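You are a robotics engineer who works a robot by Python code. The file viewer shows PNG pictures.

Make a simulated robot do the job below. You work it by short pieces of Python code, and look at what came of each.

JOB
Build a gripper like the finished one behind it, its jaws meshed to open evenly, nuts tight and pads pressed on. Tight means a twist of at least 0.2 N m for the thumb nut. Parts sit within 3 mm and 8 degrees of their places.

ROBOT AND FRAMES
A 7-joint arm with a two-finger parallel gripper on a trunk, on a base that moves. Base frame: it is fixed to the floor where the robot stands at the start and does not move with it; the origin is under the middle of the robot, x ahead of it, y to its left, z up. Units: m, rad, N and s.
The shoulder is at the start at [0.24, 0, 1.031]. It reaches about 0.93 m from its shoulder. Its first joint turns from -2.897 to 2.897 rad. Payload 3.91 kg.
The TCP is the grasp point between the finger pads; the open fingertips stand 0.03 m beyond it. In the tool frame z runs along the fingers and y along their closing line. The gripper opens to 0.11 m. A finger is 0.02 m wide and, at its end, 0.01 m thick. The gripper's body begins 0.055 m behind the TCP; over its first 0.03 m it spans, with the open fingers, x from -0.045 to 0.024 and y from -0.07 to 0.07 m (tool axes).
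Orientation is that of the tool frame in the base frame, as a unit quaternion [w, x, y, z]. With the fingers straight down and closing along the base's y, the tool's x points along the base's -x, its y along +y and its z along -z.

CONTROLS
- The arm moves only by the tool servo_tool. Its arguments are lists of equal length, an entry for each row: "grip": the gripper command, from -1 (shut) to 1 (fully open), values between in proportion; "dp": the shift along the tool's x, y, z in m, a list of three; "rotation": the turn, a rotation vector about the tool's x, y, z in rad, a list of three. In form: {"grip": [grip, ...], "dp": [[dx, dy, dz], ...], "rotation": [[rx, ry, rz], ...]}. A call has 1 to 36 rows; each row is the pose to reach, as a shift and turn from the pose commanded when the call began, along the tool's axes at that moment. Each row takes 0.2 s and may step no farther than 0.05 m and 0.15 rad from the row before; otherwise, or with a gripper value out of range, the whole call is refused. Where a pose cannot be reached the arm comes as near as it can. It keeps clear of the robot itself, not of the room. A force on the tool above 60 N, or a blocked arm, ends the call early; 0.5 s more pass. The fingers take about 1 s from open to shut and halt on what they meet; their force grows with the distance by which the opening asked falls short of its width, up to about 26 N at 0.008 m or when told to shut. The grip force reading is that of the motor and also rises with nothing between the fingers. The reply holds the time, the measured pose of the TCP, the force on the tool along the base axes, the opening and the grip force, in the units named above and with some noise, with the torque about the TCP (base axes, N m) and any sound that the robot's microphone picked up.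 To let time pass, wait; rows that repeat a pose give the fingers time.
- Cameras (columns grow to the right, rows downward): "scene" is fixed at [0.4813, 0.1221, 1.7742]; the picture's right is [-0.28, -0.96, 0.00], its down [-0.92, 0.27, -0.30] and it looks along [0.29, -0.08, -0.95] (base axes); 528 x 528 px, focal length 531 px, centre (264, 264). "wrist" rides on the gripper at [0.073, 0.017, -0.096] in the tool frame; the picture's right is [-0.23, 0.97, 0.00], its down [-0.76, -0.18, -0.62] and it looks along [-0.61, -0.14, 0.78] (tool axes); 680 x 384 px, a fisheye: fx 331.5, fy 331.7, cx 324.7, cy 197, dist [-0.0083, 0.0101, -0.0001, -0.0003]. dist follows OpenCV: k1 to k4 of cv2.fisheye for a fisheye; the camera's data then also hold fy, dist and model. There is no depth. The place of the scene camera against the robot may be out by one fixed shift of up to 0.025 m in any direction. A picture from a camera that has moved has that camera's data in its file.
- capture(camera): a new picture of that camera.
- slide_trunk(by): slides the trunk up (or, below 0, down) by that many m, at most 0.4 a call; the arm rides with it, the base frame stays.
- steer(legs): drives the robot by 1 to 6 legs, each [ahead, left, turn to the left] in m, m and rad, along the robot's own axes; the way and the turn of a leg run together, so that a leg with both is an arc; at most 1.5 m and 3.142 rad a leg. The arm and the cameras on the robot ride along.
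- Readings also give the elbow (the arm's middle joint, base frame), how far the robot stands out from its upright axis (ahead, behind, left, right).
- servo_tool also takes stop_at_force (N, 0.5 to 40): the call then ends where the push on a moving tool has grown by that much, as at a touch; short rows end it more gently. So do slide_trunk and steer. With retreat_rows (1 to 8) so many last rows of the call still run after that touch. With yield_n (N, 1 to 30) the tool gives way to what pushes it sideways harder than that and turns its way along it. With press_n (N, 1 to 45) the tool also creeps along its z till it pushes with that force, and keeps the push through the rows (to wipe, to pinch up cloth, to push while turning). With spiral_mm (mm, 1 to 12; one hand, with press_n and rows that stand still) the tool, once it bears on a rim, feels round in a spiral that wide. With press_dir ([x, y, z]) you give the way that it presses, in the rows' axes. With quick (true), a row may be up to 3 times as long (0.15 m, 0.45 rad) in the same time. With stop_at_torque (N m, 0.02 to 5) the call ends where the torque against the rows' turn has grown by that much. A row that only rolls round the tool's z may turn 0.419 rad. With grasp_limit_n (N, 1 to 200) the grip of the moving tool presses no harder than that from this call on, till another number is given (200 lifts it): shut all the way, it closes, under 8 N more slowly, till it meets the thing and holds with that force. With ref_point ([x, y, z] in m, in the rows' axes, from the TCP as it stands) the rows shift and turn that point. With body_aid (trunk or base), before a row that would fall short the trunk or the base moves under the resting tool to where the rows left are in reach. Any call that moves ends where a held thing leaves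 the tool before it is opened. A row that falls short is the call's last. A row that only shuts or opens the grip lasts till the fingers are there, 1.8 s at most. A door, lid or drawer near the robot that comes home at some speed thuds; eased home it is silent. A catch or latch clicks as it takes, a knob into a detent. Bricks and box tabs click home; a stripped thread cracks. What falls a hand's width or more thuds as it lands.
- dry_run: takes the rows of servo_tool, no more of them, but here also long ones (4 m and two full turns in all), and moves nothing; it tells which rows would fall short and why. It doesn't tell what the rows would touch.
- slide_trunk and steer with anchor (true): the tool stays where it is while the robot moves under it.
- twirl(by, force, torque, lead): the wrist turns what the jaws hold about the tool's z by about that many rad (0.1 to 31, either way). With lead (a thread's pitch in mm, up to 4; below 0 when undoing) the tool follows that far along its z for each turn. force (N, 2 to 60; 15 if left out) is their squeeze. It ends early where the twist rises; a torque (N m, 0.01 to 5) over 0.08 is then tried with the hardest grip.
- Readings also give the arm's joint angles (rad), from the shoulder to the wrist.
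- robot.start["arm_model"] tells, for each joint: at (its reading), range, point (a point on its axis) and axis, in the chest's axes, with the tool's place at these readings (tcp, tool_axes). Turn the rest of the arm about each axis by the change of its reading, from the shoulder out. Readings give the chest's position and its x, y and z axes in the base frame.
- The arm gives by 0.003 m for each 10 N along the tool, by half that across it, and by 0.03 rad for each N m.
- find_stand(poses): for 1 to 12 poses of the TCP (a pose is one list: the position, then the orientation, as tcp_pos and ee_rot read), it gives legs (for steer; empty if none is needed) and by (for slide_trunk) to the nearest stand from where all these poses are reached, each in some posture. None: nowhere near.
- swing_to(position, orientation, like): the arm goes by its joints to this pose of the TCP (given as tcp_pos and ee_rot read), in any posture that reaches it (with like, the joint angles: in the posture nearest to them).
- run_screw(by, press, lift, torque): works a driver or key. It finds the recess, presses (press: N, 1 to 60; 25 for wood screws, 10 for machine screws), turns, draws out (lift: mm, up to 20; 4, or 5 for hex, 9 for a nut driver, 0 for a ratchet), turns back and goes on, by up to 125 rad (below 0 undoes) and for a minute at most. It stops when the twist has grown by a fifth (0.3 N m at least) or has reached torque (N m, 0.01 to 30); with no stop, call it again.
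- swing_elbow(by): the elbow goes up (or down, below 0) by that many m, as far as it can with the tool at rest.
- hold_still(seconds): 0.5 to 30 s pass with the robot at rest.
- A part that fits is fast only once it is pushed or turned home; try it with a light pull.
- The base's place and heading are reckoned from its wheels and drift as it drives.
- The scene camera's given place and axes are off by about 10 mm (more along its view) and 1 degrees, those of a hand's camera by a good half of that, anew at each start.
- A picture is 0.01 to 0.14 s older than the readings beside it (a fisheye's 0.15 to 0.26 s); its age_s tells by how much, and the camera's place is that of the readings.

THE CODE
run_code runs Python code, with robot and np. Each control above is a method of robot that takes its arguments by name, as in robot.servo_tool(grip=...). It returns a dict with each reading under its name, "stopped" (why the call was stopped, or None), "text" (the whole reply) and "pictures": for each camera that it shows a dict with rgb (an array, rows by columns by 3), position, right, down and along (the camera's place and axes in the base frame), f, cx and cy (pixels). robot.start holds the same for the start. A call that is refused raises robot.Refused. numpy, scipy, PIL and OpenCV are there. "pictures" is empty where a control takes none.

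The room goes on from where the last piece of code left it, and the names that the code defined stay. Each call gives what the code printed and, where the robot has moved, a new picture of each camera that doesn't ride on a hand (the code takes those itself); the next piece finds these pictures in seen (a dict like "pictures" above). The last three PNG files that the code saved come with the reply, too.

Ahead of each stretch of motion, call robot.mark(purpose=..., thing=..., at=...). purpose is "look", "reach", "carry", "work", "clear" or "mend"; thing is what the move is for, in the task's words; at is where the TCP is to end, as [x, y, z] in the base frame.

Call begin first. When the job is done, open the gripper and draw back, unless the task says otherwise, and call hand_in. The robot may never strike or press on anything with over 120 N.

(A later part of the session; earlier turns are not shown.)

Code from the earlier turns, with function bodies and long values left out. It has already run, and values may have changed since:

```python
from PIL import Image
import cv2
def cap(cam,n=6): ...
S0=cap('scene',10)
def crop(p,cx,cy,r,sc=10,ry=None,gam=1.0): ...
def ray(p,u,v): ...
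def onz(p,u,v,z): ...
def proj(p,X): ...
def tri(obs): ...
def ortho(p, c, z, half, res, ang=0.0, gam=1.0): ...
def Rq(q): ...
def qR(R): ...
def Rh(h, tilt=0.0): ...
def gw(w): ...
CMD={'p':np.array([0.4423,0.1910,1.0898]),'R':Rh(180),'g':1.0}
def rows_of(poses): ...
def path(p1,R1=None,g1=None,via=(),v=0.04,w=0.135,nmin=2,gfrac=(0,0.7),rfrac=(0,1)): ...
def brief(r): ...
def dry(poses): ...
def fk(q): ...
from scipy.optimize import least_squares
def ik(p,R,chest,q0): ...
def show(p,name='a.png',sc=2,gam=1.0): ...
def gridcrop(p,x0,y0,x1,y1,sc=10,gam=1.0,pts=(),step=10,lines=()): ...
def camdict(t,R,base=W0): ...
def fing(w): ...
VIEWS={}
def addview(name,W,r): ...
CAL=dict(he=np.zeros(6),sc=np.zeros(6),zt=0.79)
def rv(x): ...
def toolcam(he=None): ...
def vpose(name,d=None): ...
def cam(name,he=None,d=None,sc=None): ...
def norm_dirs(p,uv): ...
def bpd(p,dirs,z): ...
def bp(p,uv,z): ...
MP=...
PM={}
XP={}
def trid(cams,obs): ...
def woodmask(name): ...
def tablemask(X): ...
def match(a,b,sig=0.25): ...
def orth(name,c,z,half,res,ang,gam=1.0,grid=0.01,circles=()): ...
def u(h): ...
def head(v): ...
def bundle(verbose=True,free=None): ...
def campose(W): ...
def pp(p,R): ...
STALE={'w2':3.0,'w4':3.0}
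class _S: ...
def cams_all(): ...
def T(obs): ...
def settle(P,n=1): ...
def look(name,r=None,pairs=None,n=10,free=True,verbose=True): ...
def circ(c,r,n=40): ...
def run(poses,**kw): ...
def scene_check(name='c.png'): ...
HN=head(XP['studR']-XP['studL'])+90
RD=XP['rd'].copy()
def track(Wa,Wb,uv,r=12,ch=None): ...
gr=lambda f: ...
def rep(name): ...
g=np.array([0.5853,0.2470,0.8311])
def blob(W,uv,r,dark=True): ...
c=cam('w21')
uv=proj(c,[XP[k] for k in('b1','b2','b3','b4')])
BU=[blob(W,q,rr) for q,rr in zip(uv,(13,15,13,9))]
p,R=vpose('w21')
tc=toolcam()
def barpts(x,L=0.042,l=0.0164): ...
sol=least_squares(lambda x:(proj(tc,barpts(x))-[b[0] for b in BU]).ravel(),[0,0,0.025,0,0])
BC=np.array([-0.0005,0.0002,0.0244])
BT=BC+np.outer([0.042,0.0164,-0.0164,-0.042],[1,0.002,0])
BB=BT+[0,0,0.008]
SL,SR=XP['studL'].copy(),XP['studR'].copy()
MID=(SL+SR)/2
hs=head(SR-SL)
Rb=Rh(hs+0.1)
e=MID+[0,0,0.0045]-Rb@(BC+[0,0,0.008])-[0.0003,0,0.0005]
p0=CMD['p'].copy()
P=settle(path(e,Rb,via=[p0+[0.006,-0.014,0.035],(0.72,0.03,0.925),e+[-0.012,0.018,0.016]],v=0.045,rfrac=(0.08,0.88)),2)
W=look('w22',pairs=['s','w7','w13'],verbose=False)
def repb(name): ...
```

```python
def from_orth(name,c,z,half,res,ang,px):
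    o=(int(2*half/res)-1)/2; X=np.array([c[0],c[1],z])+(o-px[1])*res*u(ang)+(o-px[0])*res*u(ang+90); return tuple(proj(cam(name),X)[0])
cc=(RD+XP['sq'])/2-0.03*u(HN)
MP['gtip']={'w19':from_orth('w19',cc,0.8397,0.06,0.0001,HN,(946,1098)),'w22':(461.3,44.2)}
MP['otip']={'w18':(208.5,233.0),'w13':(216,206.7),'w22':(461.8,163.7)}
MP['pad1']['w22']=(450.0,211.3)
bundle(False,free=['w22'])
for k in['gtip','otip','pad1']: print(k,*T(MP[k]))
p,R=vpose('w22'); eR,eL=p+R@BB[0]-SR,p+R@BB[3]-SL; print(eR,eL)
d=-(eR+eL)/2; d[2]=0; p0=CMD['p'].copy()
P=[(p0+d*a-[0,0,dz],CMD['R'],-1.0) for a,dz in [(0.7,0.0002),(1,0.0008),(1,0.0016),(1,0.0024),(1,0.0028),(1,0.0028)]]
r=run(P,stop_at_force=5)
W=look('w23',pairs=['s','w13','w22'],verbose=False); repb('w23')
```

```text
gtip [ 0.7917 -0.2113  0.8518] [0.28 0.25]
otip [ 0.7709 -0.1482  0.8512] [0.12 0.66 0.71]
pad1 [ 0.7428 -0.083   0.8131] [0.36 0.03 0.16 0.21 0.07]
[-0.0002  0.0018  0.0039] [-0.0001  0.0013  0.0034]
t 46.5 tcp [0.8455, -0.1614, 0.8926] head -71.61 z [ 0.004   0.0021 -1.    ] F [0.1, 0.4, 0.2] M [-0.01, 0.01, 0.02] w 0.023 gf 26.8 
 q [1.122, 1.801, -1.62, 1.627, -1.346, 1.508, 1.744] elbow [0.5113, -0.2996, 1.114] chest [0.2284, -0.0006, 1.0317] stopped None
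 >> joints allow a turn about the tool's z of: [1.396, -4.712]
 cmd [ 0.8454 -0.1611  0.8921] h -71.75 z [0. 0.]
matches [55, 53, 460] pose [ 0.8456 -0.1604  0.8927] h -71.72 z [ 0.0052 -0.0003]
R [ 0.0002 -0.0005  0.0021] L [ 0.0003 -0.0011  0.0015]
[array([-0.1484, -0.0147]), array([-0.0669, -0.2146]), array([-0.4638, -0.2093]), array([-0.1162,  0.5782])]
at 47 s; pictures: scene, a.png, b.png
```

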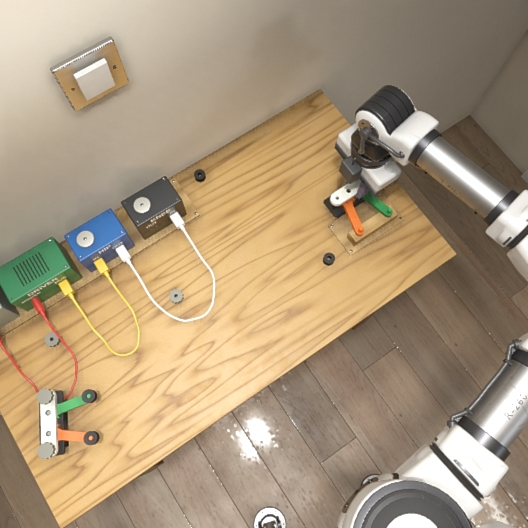

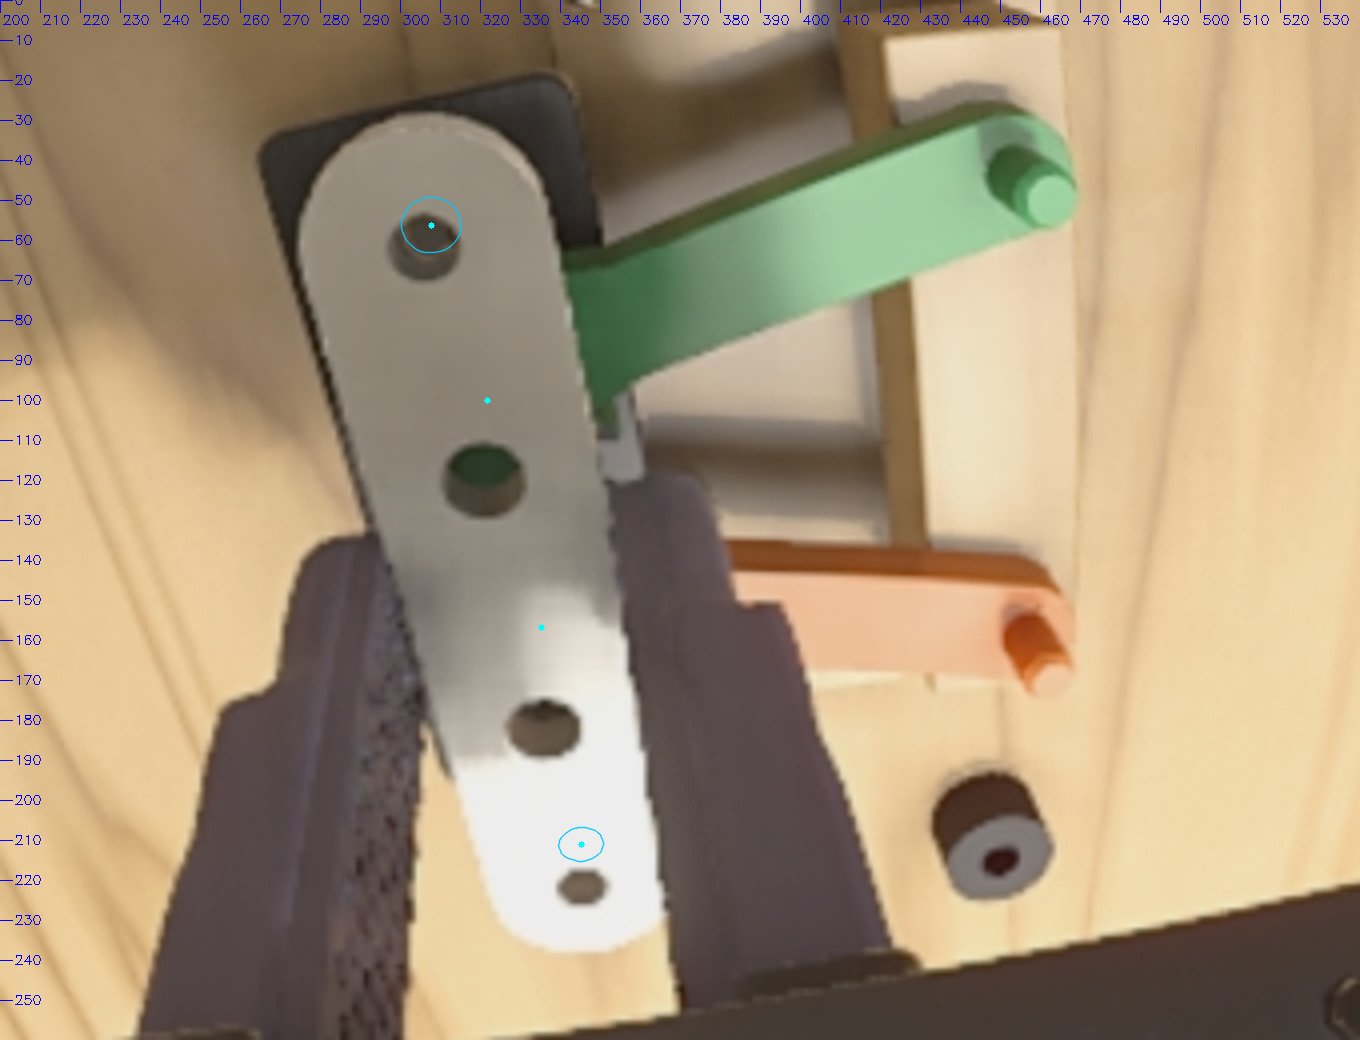

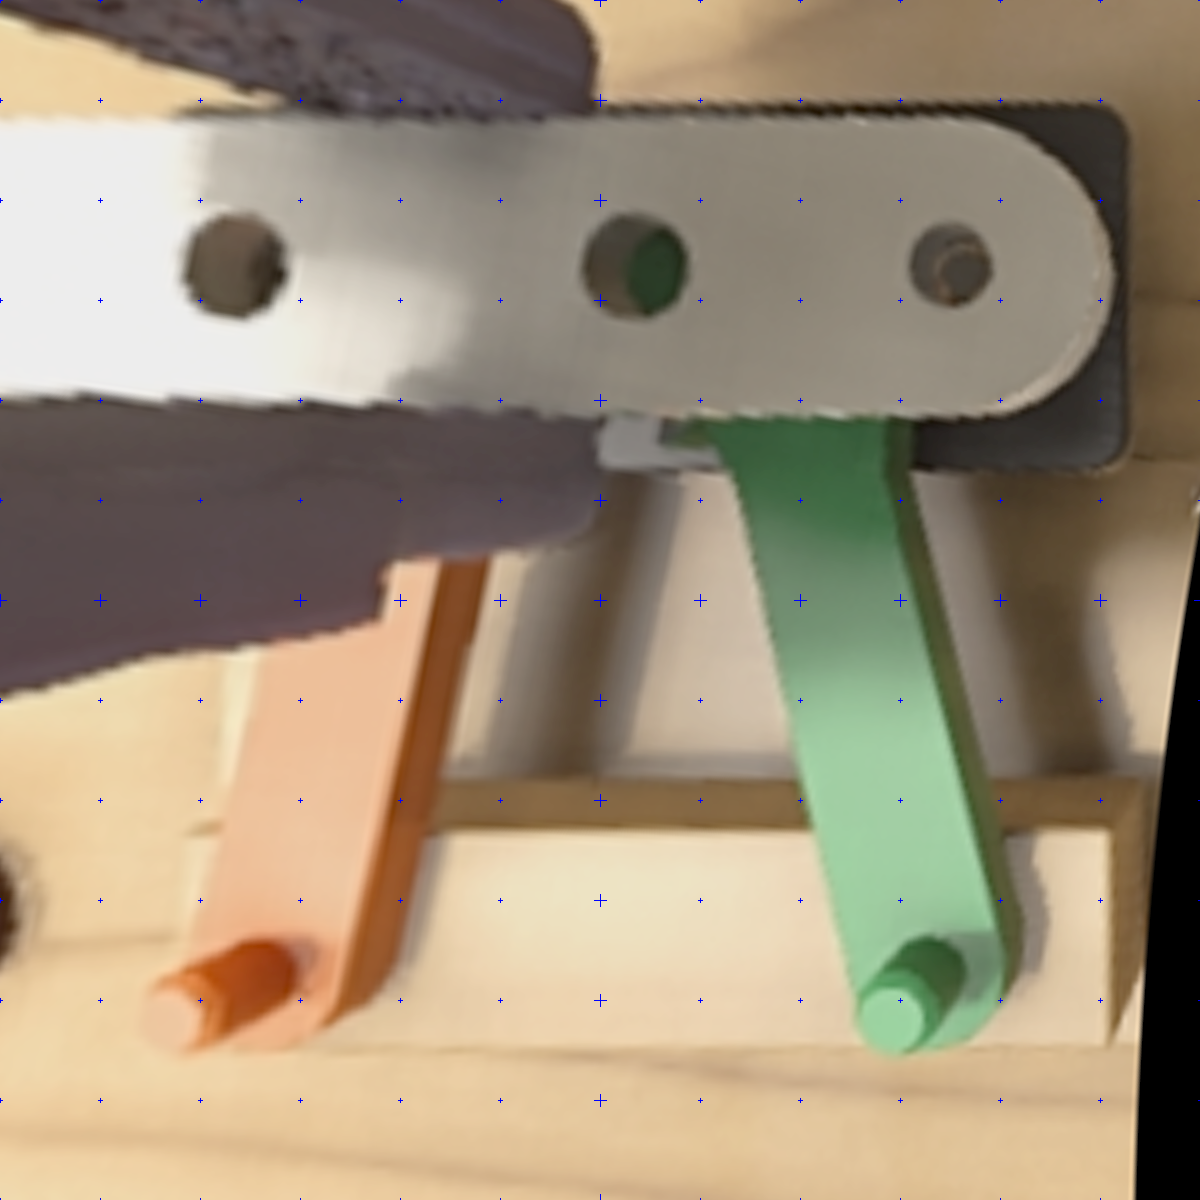

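```python
d=np.array([-0.0001,0.0005,0]); p0=CMD['p'].copy()
P=[(p0+d-[0,0,dz],CMD['R'],-1.0) for dz in [0.0003,0.0009,0.0016,0.0023,0.003,0.0037,0.0044,0.0052,0.0062,0.008,0.010,0.0118,0.013,0.014,0.015,0.016,0.017,0.018,0.019,0.020]]
r=run(P,stop_at_force=4)
W=look('w24',pairs=['s','w13','w22'],verbose=False); repb('w24')
```

```text
t 50.9 tcp [0.8456, -0.1592, 0.8733] head -71.61 z [ 0.0051  0.0037 -1.    ] F [0.5, 2.4, 0.6] M [0.06, -0.02, 0.01] w 0.023 gf 26.1 
 q [1.122, 1.777, -1.646, 1.637, -1.37, 1.478, 1.751] elbow [0.5132, -0.3044, 1.1035] chest [0.2284, -0.0005, 1.0317] stopped None
 >> joints allow a turn about the tool's z of: [1.396, -4.712]
 cmd [ 0.8453 -0.1606  0.8721] h -71.75 z [0. 0.]
matches [47, 40, 409] pose [ 0.8453 -0.1596  0.8733] h -71.68 z [0.0054 0.0011]
R [-0.0001  0.0003 -0.0173] L [ 0.     -0.0003 -0.0178]
[array([-0.8364,  3.727 ]), array([-0.0006, -0.1698]), array([-2.9414, -2.6731]), array([-0.0531,  2.9231])]
at 51 s; pictures: scene, a.png, b.png
```

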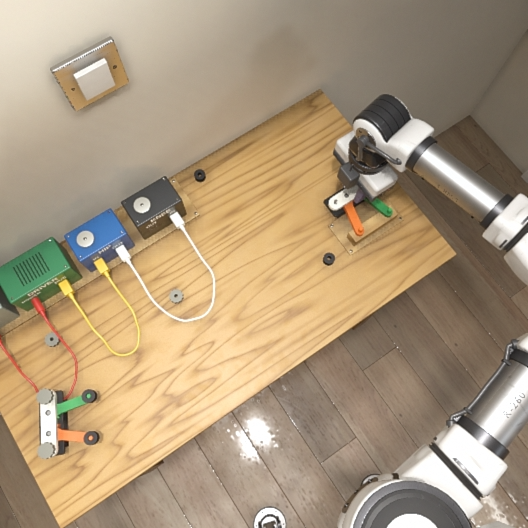

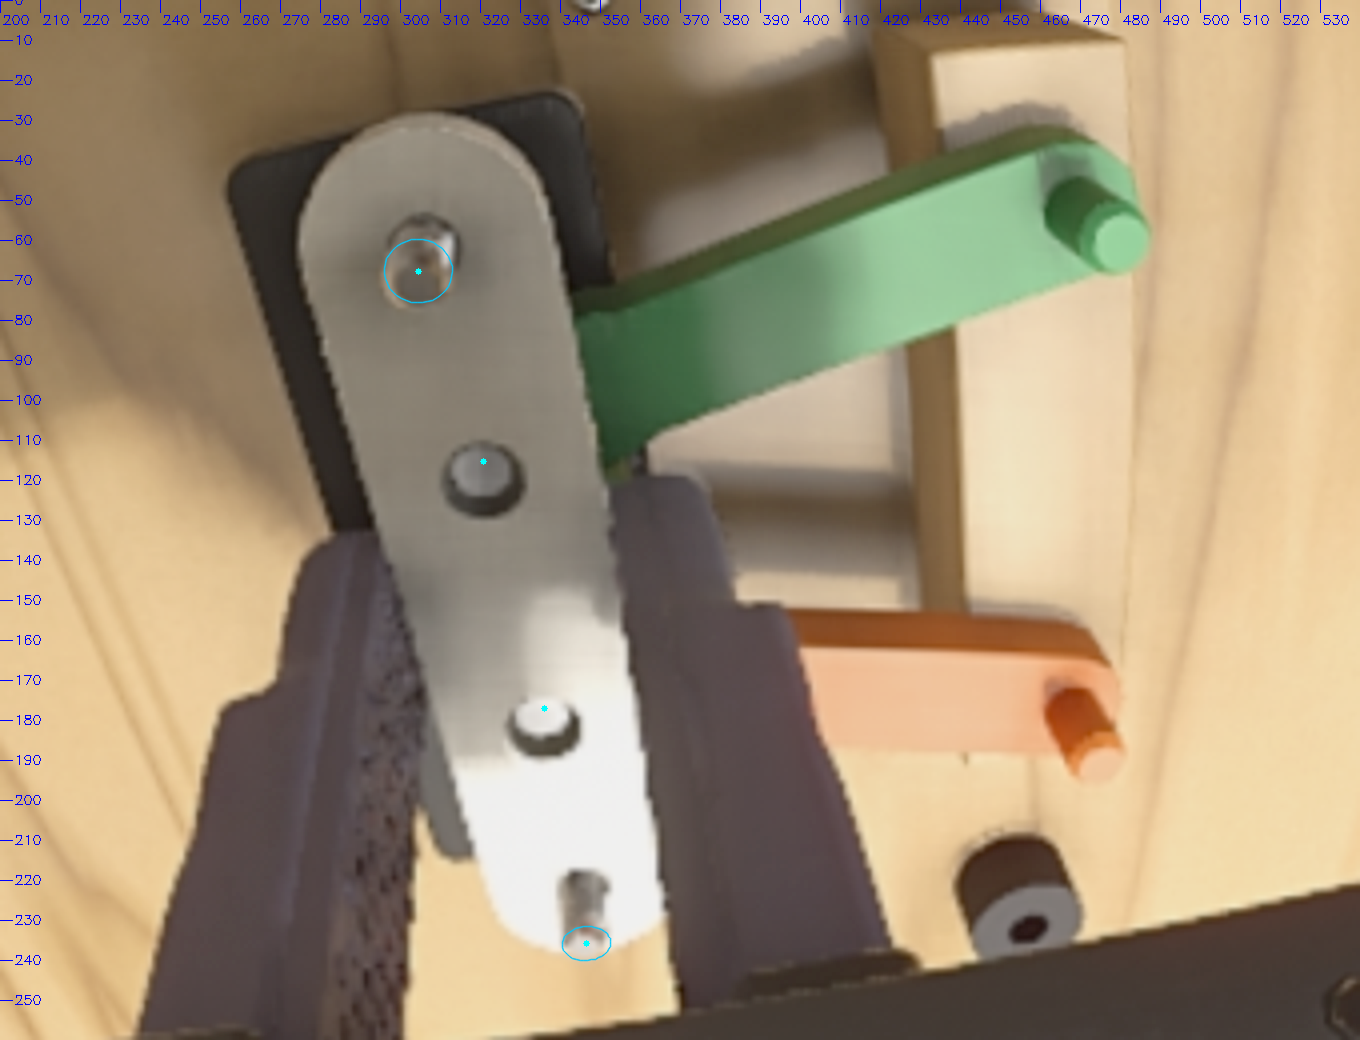

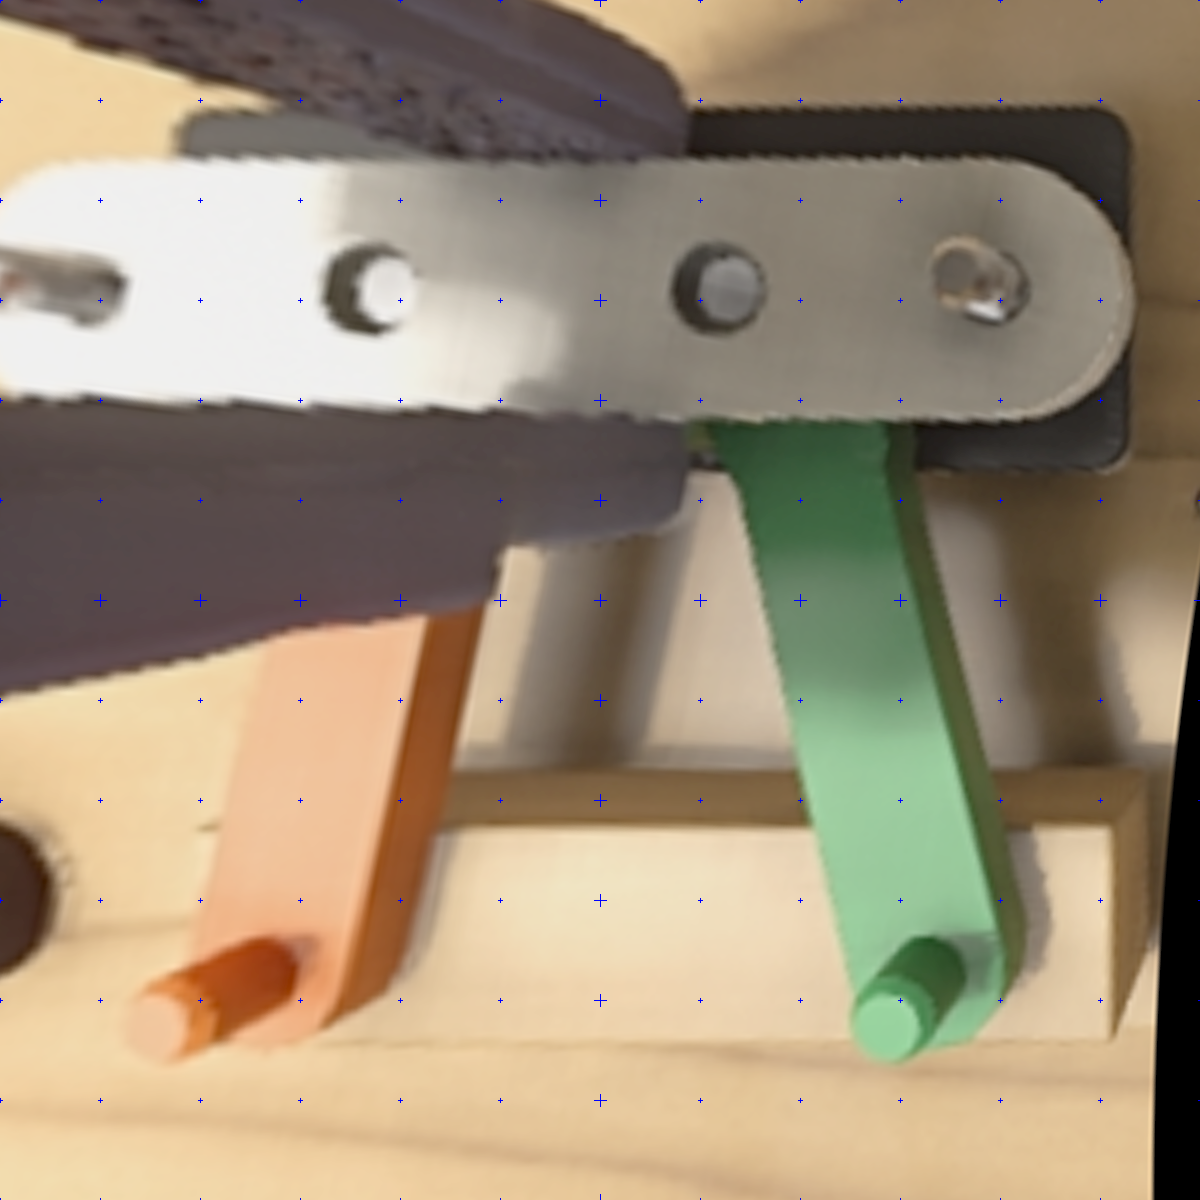

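```python
p0=CMD['p'].copy()
r=run([(p0+[0,0.0003,-dz],CMD['R'],-1.0) for dz in [0.0008,0.0016,0.002]],stop_at_force=5)
robot.mark(purpose='clear',thing='white cover bar',at=[0.8453,-0.16,0.90])
run([(CMD['p'],CMD['R'],gw(0.036))])
W=look('w25',pairs=['s','w13','w22'],verbose=False)
gridcrop(W,200,0,540,260,4,0.7).save('c.png')
N1=bp(cam('s'),[MP['nut1']['s']],CAL['zt']+0.012)[0]; print(N1,XP['nut1'])
N1=XP['nut1'].copy()
robot.mark(purpose='reach',thing='thumb nut',at=[N1[0],N1[1],0.832])
p0=CMD['p'].copy()
P=settle(path([N1[0]-0.0003,N1[1],0.849],Rh(20),gw(0.042),via=[p0+[-0.001,0.001,0.024],p0+[-0.012,0.04,0.045],(N1[0]+0.012,N1[1]-0.05,0.895)],v=0.045,gfrac=(0.3,0.7),rfrac=(0.15,0.92)),2)
dry(P); r=run(P)
W=look('w26',pairs=['s','w1','w11'],verbose=False)
c=cam('w26'); p,R=vpose('w26'); print(R.T@(N1-p))
gridcrop(W,250,70,410,200,8,0.8,proj(c,[N1])).save('a.png'); show(W,'b.png')
```

```text
t 51.7 tcp [0.8455, -0.159, 0.8728] head -71.70 z [ 0.006  -0.0019 -1.    ] F [-0.6, 1.9, 5.0] M [-0.07, 0.02, -0.05] w 0.023 gf 26.1 
 q [1.121, 1.777, -1.648, 1.641, -1.374, 1.477, 1.754] elbow [0.5132, -0.3044, 1.1035] chest [0.2282, -0.0006, 1.0318] stopped None
 >> joints allow a turn about the tool's z of: [1.396, -4.712]
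 cmd [ 0.8453 -0.1603  0.8701] h -71.75 z [0. 0.]
t 52.9 tcp [0.8455, -0.159, 0.8729] head -71.70 z [ 0.0032 -0.0023 -1.    ] F [0.9, 0.2, -0.7] M [-0.01, 0.02, 0.0] w 0.0359 gf 0.2 
 q [1.121, 1.777, -1.648, 1.639, -1.372, 1.478, 1.754] elbow [0.5123, -0.3035, 1.103] chest [0.2284, -0.0006, 1.0317] stopped None
 >> mean force: [0.31, 0.26, 0.19]
 >> joints allow a turn about the tool's z of: [1.396, -4.712]
 cmd [ 0.8453 -0.1603  0.8701] h -71.75 z [0. 0.]
matches [45, 39, 387] pose [ 0.8451 -0.1595  0.8723] h -71.73 z [ 0.0054 -0.0013]
[0.7508 0.2063 0.8115] [0.7506 0.2061 0.8121]
22 rows; every row is in reach
t 57.4 tcp [0.7524, 0.207, 0.8485] head 19.81 z [ 0.003  -0.0056 -1.    ] F [-0.1, -0.2, 0.3] M [-0.01, -0.02, -0.01] w 0.0417 gf 0.1 
 q [0.501, 1.728, -1.621, 1.916, -1.443, 1.475, 1.059] elbow [0.6575, -0.1422, 1.0834] chest [0.2284, -0.0006, 1.0318] stopped None
 >> mean force: [0.17, 0.17, 0.18]
 >> joints allow a turn about the tool's z of: [2.094, -4.014]
 cmd [0.7503 0.2061 0.849 ] h 20.00 z [ 0. -0.]
matches [24, 32, 139] pose [0.7511 0.2058 0.8493] h 19.87 z [ 0.0047 -0.0053]
[-0.0005 -0.0007  0.0372]
at 57 s; pictures: scene, c.png, a.png, b.png
```

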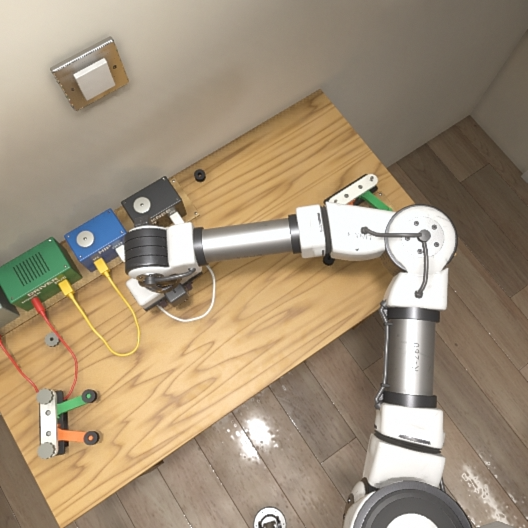

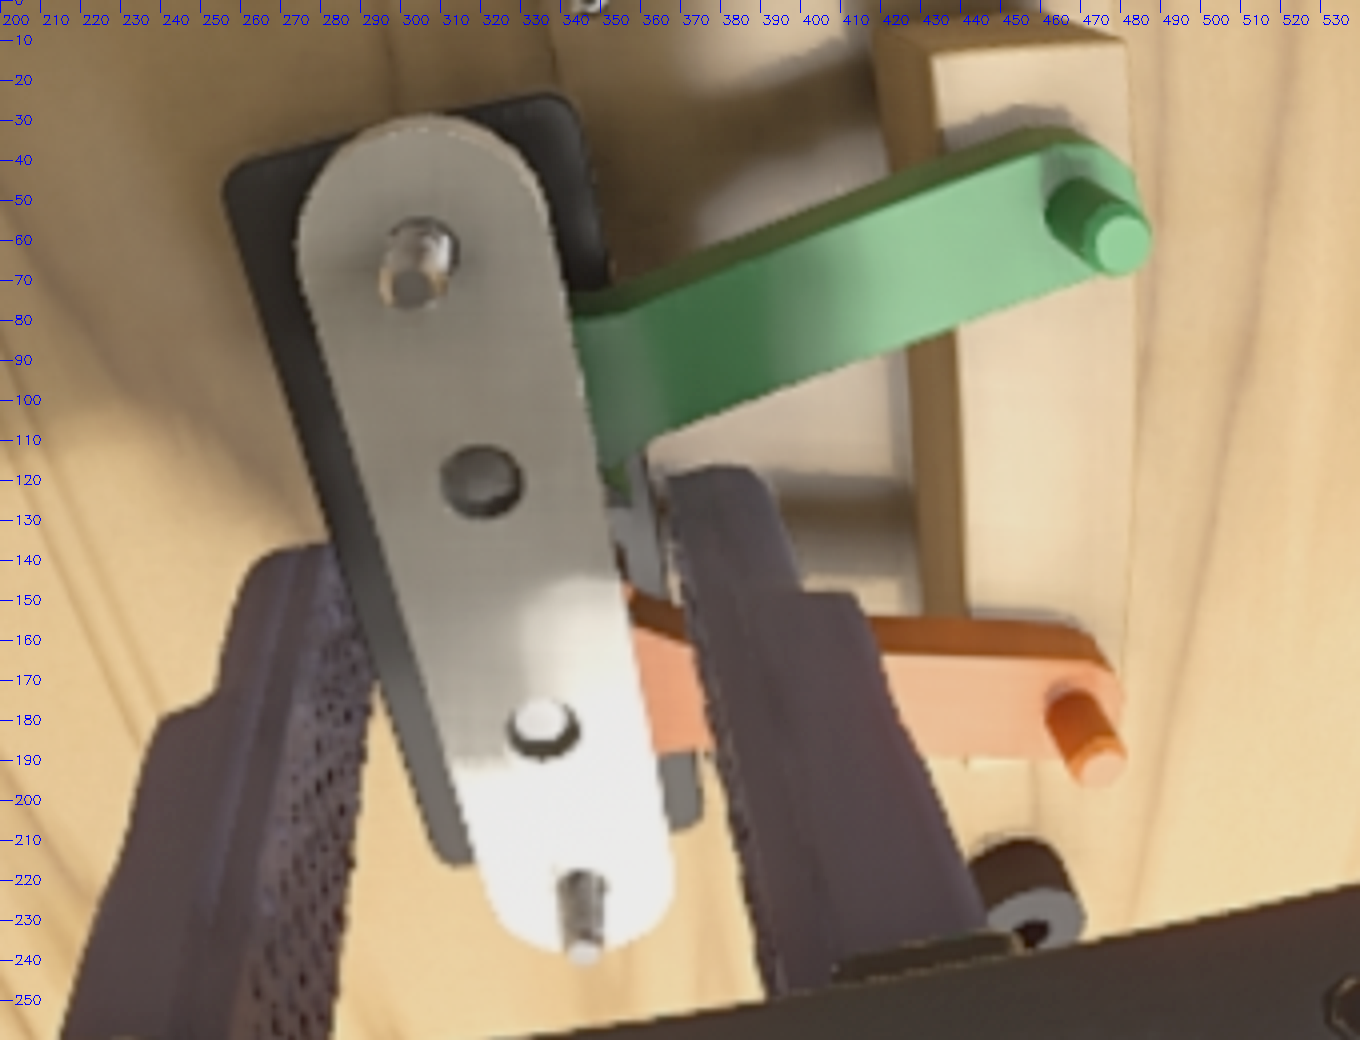

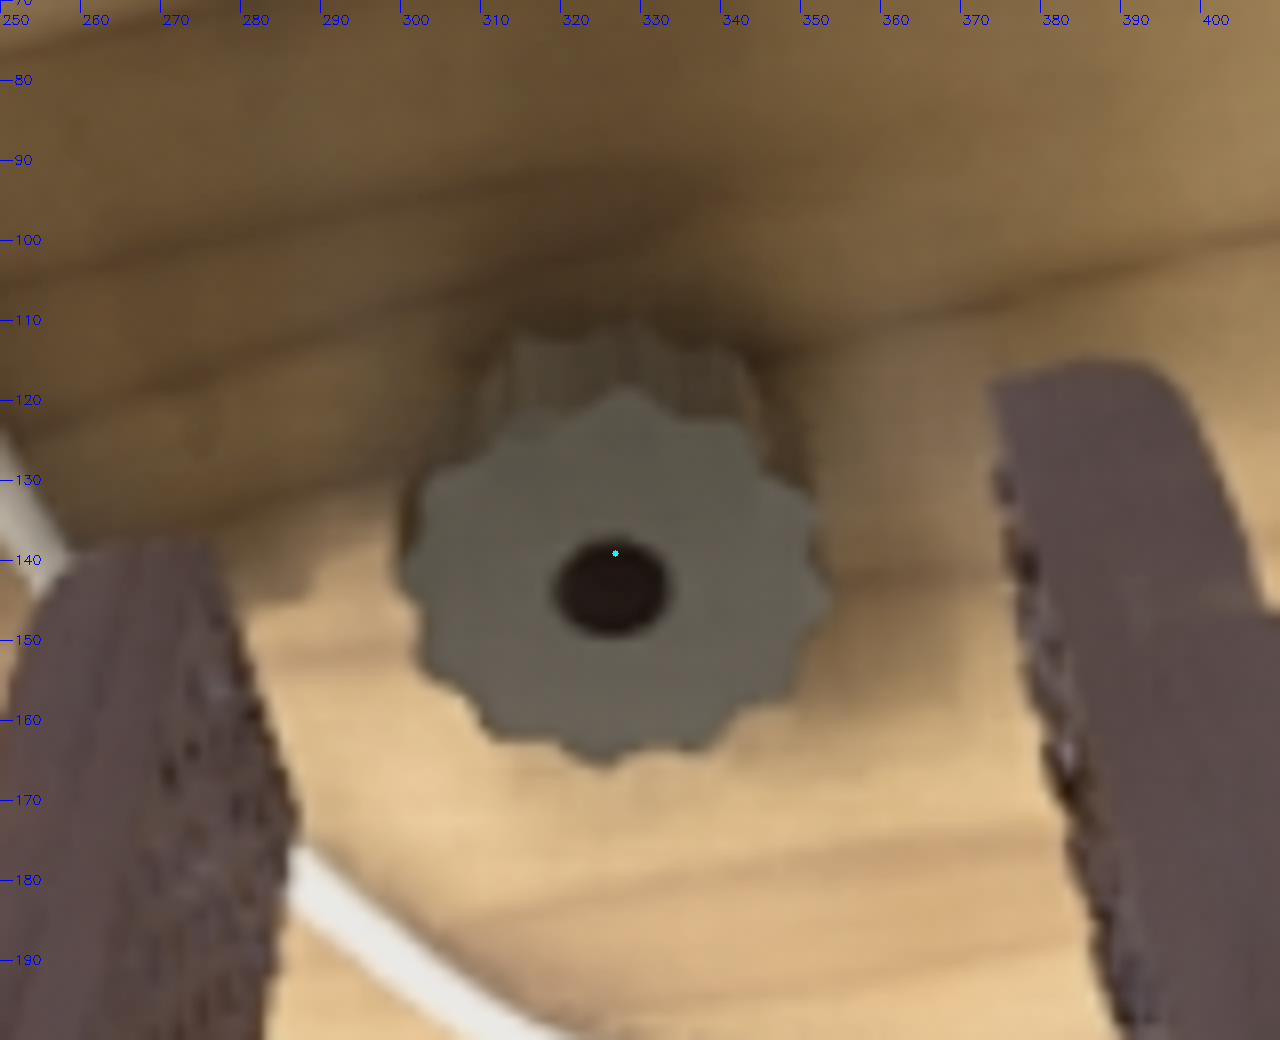

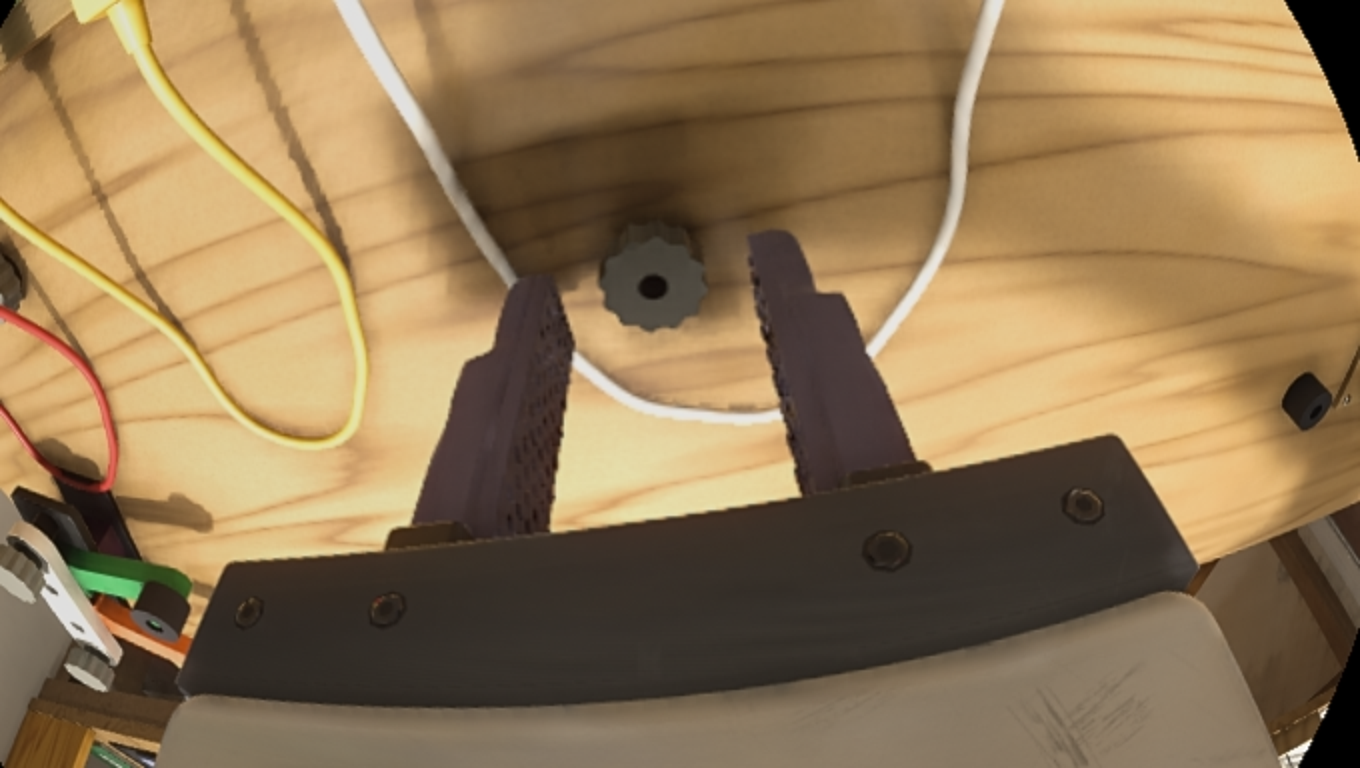

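```python
MP['nut1']['w26']=(326.6,143.4); bundle(False,free=['w26']); N1,res=T(MP['nut1']); print(N1,res,N1[2]-CAL['zt'])
p,R=vpose('w26'); d=N1-(p+R@[0,0,0.024]); print(d)
gridcrop(S0,165,285,187,307,40,0.7).save('b.png')
g=CMD['p']+[d[0],d[1],0]; g[2]=0.8325
P=path(g,g1=gw(0.038),v=0.009,nmin=3); P+=[(g,CMD['R'],-1.0)]
r=run(P)
W=look('w27',pairs=['s','w11','w26'],verbose=False)
c=cam('w27'); p,R=vpose('w27'); b=blob(W,proj(c,N1)[0],12); print(b)
NT=R.T@(bp(c,b[0],N1[2])[0]-p); print(NT)
gridcrop(W,250,70,410,200,8,0.8,[b[0]]).save('a.png')
```

```text
[0.7494 0.206  0.8141] [0.23 0.4  0.05] 0.014622140336736034
[-0.0018  0.0004 -0.0112]
t 58.8 tcp [0.7488, 0.2068, 0.8345] head 19.70 z [ 0.0056  0.003  -1.    ] F [-0.7, -0.3, -0.3] M [0.01, -0.01, -0.02] w 0.0248 gf 25.9 
 q [0.504, 1.707, -1.648, 1.93, -1.473, 1.449, 1.07] elbow [0.6559, -0.1404, 1.0784] chest [0.2284, -0.0006, 1.0318] stopped None
 >> joints allow a turn about the tool's z of: [2.094, -4.014]
 cmd [0.7485 0.2065 0.8325] h 20.00 z [ 0. -0.]
matches [15, 116, 626] pose [0.7488 0.2061 0.8334] h 19.82 z [0.0063 0.0033]
(array([328.5912, 157.6926]), array([13.5834, 15.9248]))
[0.0003 0.0001 0.0194]
at 59 s; pictures: scene, b.png, a.png
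```

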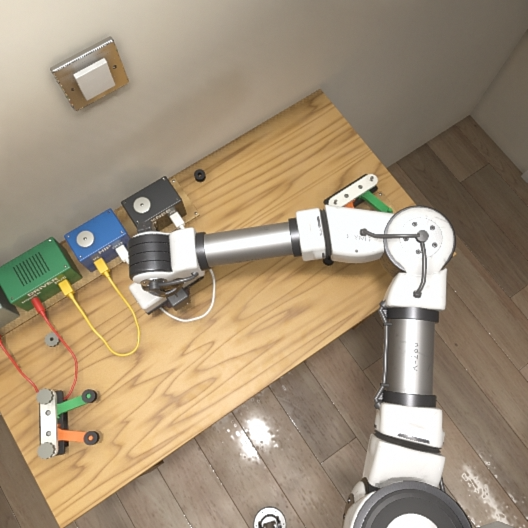

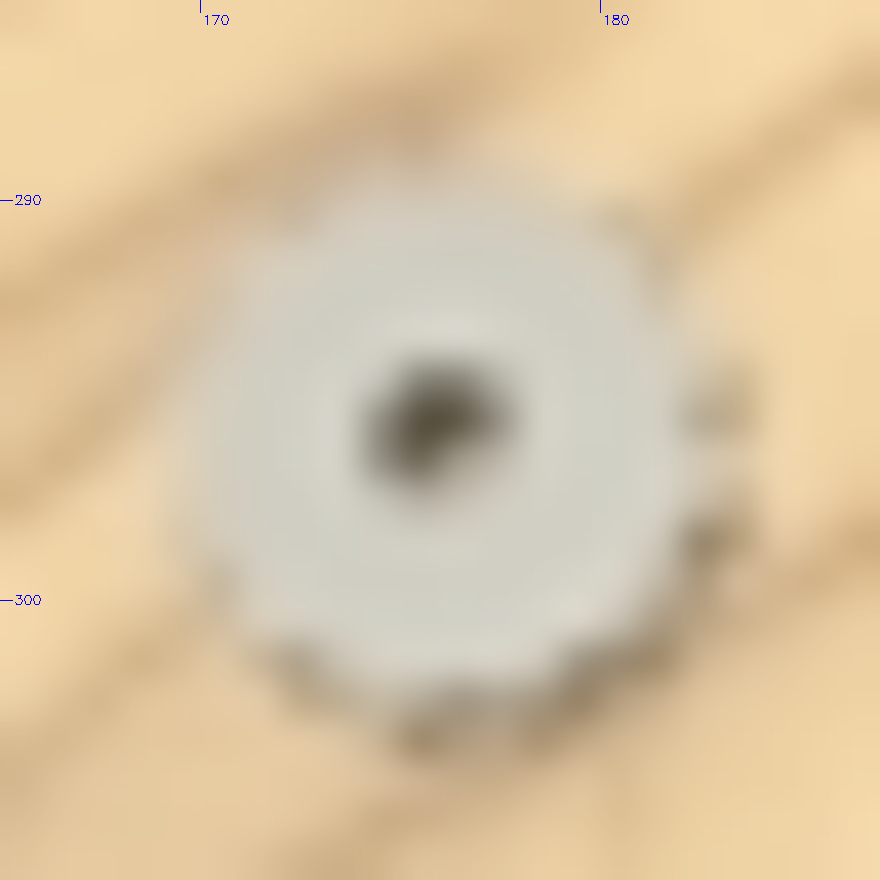

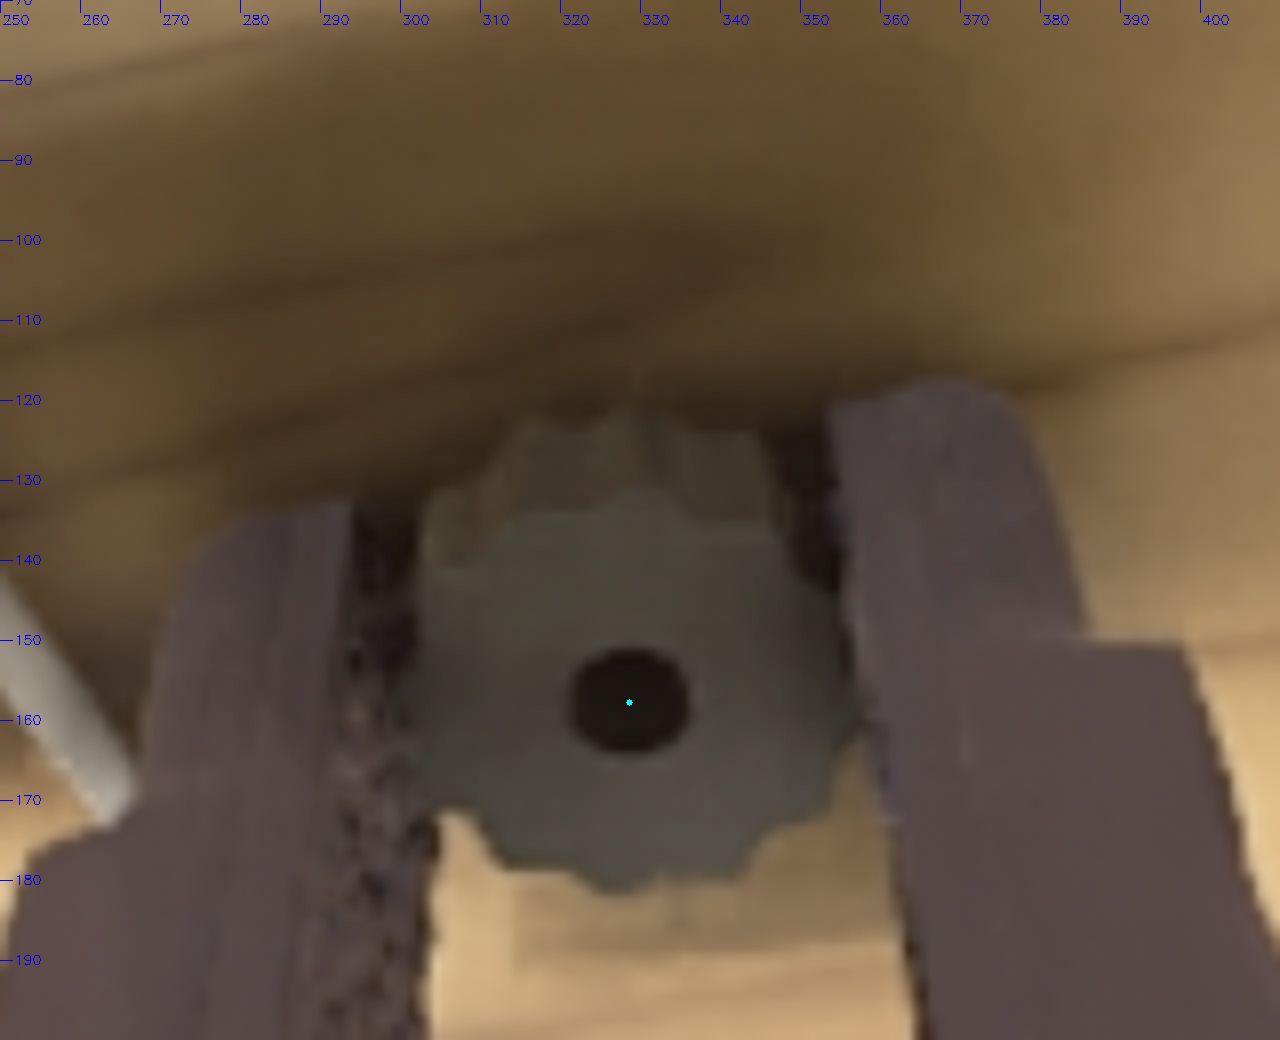

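```python
NB=np.array([0.0001,0.0001,0.0339]); NUV=b[0]
Rn=Rh(120); e=SR+[0,0,0.004]-Rn@NB-[0.0003,0.0003,0.0005]
robot.mark(purpose='carry',thing='thumb nut',at=[SR[0],SR[1],0.891])
p0=CMD['p'].copy()
P=settle(path(e,Rn,via=[p0+[0.002,-0.008,0.036],(0.80,0.02,0.922),e+[-0.007,0.02,0.016]],v=0.045,rfrac=(0.06,0.92)),2)
dry(P); r=run(P)
W=look('w28',pairs=['s','w13','w22','w7'],verbose=False)
def repn(name,S):
    W=VIEWS[name]['W'];p,R=vpose(name); print('nut-stud',p+R@NB-S,'nut px shift',blob(W,NUV,12)[0]-NUV)
    c=cam(name)
    gridcrop(W,140,0,480,260,4,0.7,proj(c,[SL,SR,XP['sq'],XP['rd'],XP['gtip'],XP['otip']])).save('a.png')
repn('w28',SR)
```

```text
22 rows; every row is in reach
t 63.3 tcp [0.8575, -0.1979, 0.8954] head 119.59 z [-0.0017  0.001  -1.    ] F [0.7, -0.7, -0.4] M [-0.03, 0.0, 0.04] w 0.0248 gf 25.7 
 q [1.121, 1.634, -1.459, 1.52, -1.511, 1.686, -1.682] elbow [0.5144, -0.3077, 1.0566] chest [0.2278, -0.0008, 1.0303] stopped None
 >> mean force: [-0.13, -0.16, -0.29]
 >> joints allow a turn about the tool's z of: [4.712, -1.222]
 cmd [ 0.858  -0.1998  0.8957] h 120.00 z [ 0. -0.]
matches [28, 0, 229, 20] pose [ 0.8574 -0.1986  0.8952] h 119.74 z [-0.0017  0.    ]
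nut-stud [-0.001   0.0009  0.003 ] nut px shift [0.2034 4.5815]
at 63 s; pictures: scene, a.png
```

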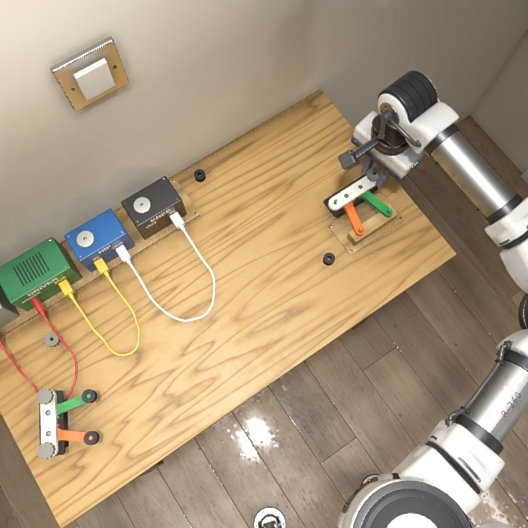

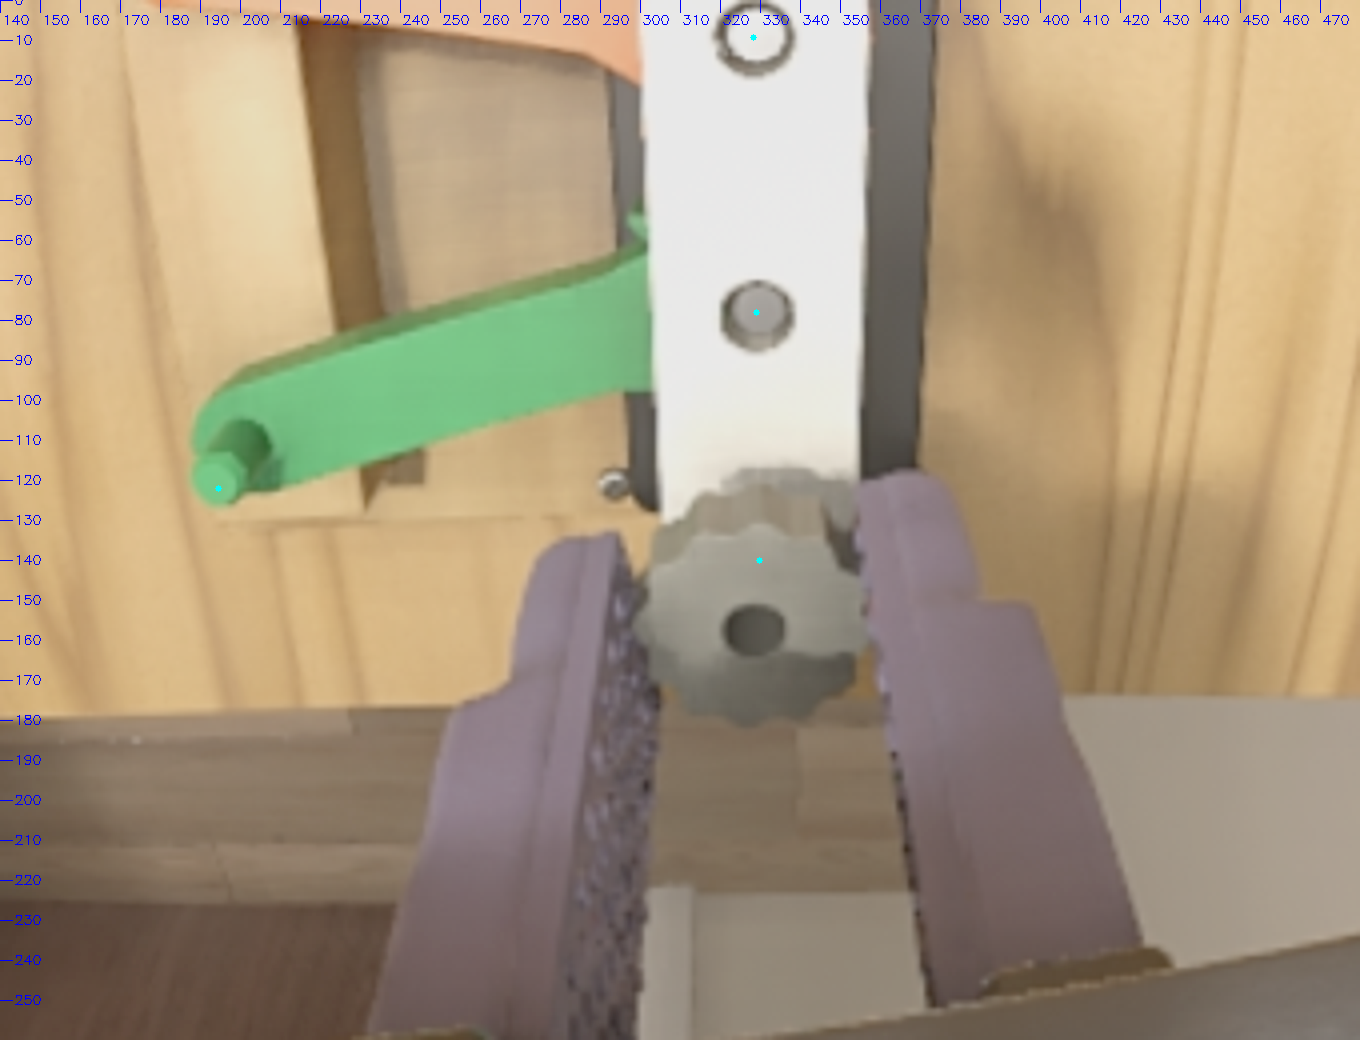

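```python
MP['sq']['w28']=(328.7,9.2); MP['rd']['w28']=(329.4,77.3); MP['gtip']['w28']=(194.2,121.7)
d=np.array([0.0008,-0.0006,0]); p0=CMD['p'].copy()
P=[(p0+d*a-[0,0,dz],CMD['R'],-1.0) for a,dz in [(0.8,0.0003),(1,0.001),(1,0.0018),(1,0.0026),(1,0.0034),(1,0.0042),(1,0.005),(1,0.0058),(1,0.0066),(1,0.0074),(1,0.0082)]]
r=run(P,stop_at_force=4)
W=look('w29',pairs=['s','w22','w28'],verbose=False); repn('w29',SR)
```

```text
t 65.9 tcp [0.8592, -0.1987, 0.8885] head 119.59 z [-0.0017  0.001  -1.    ] F [0.4, 0.3, 0.6] M [0.07, -0.01, -0.04] w 0.0248 gf 25.5 
 q [1.117, 1.625, -1.468, 1.517, -1.52, 1.677, -1.686] elbow [0.5154, -0.3057, 1.0539] chest [0.2278, -0.0008, 1.0303] stopped None
 >> joints allow a turn about the tool's z of: [4.712, -1.222]
 cmd [ 0.8588 -0.2004  0.8875] h 120.00 z [ 0. -0.]
matches [29, 231, 273] pose [ 0.8589 -0.1992  0.8888] h 119.72 z [-0.0016  0.0005]
nut-stud [ 0.0006  0.0002 -0.0033] nut px shift [0.2038 4.5808]
at 66 s; pictures: scene, a.png
```

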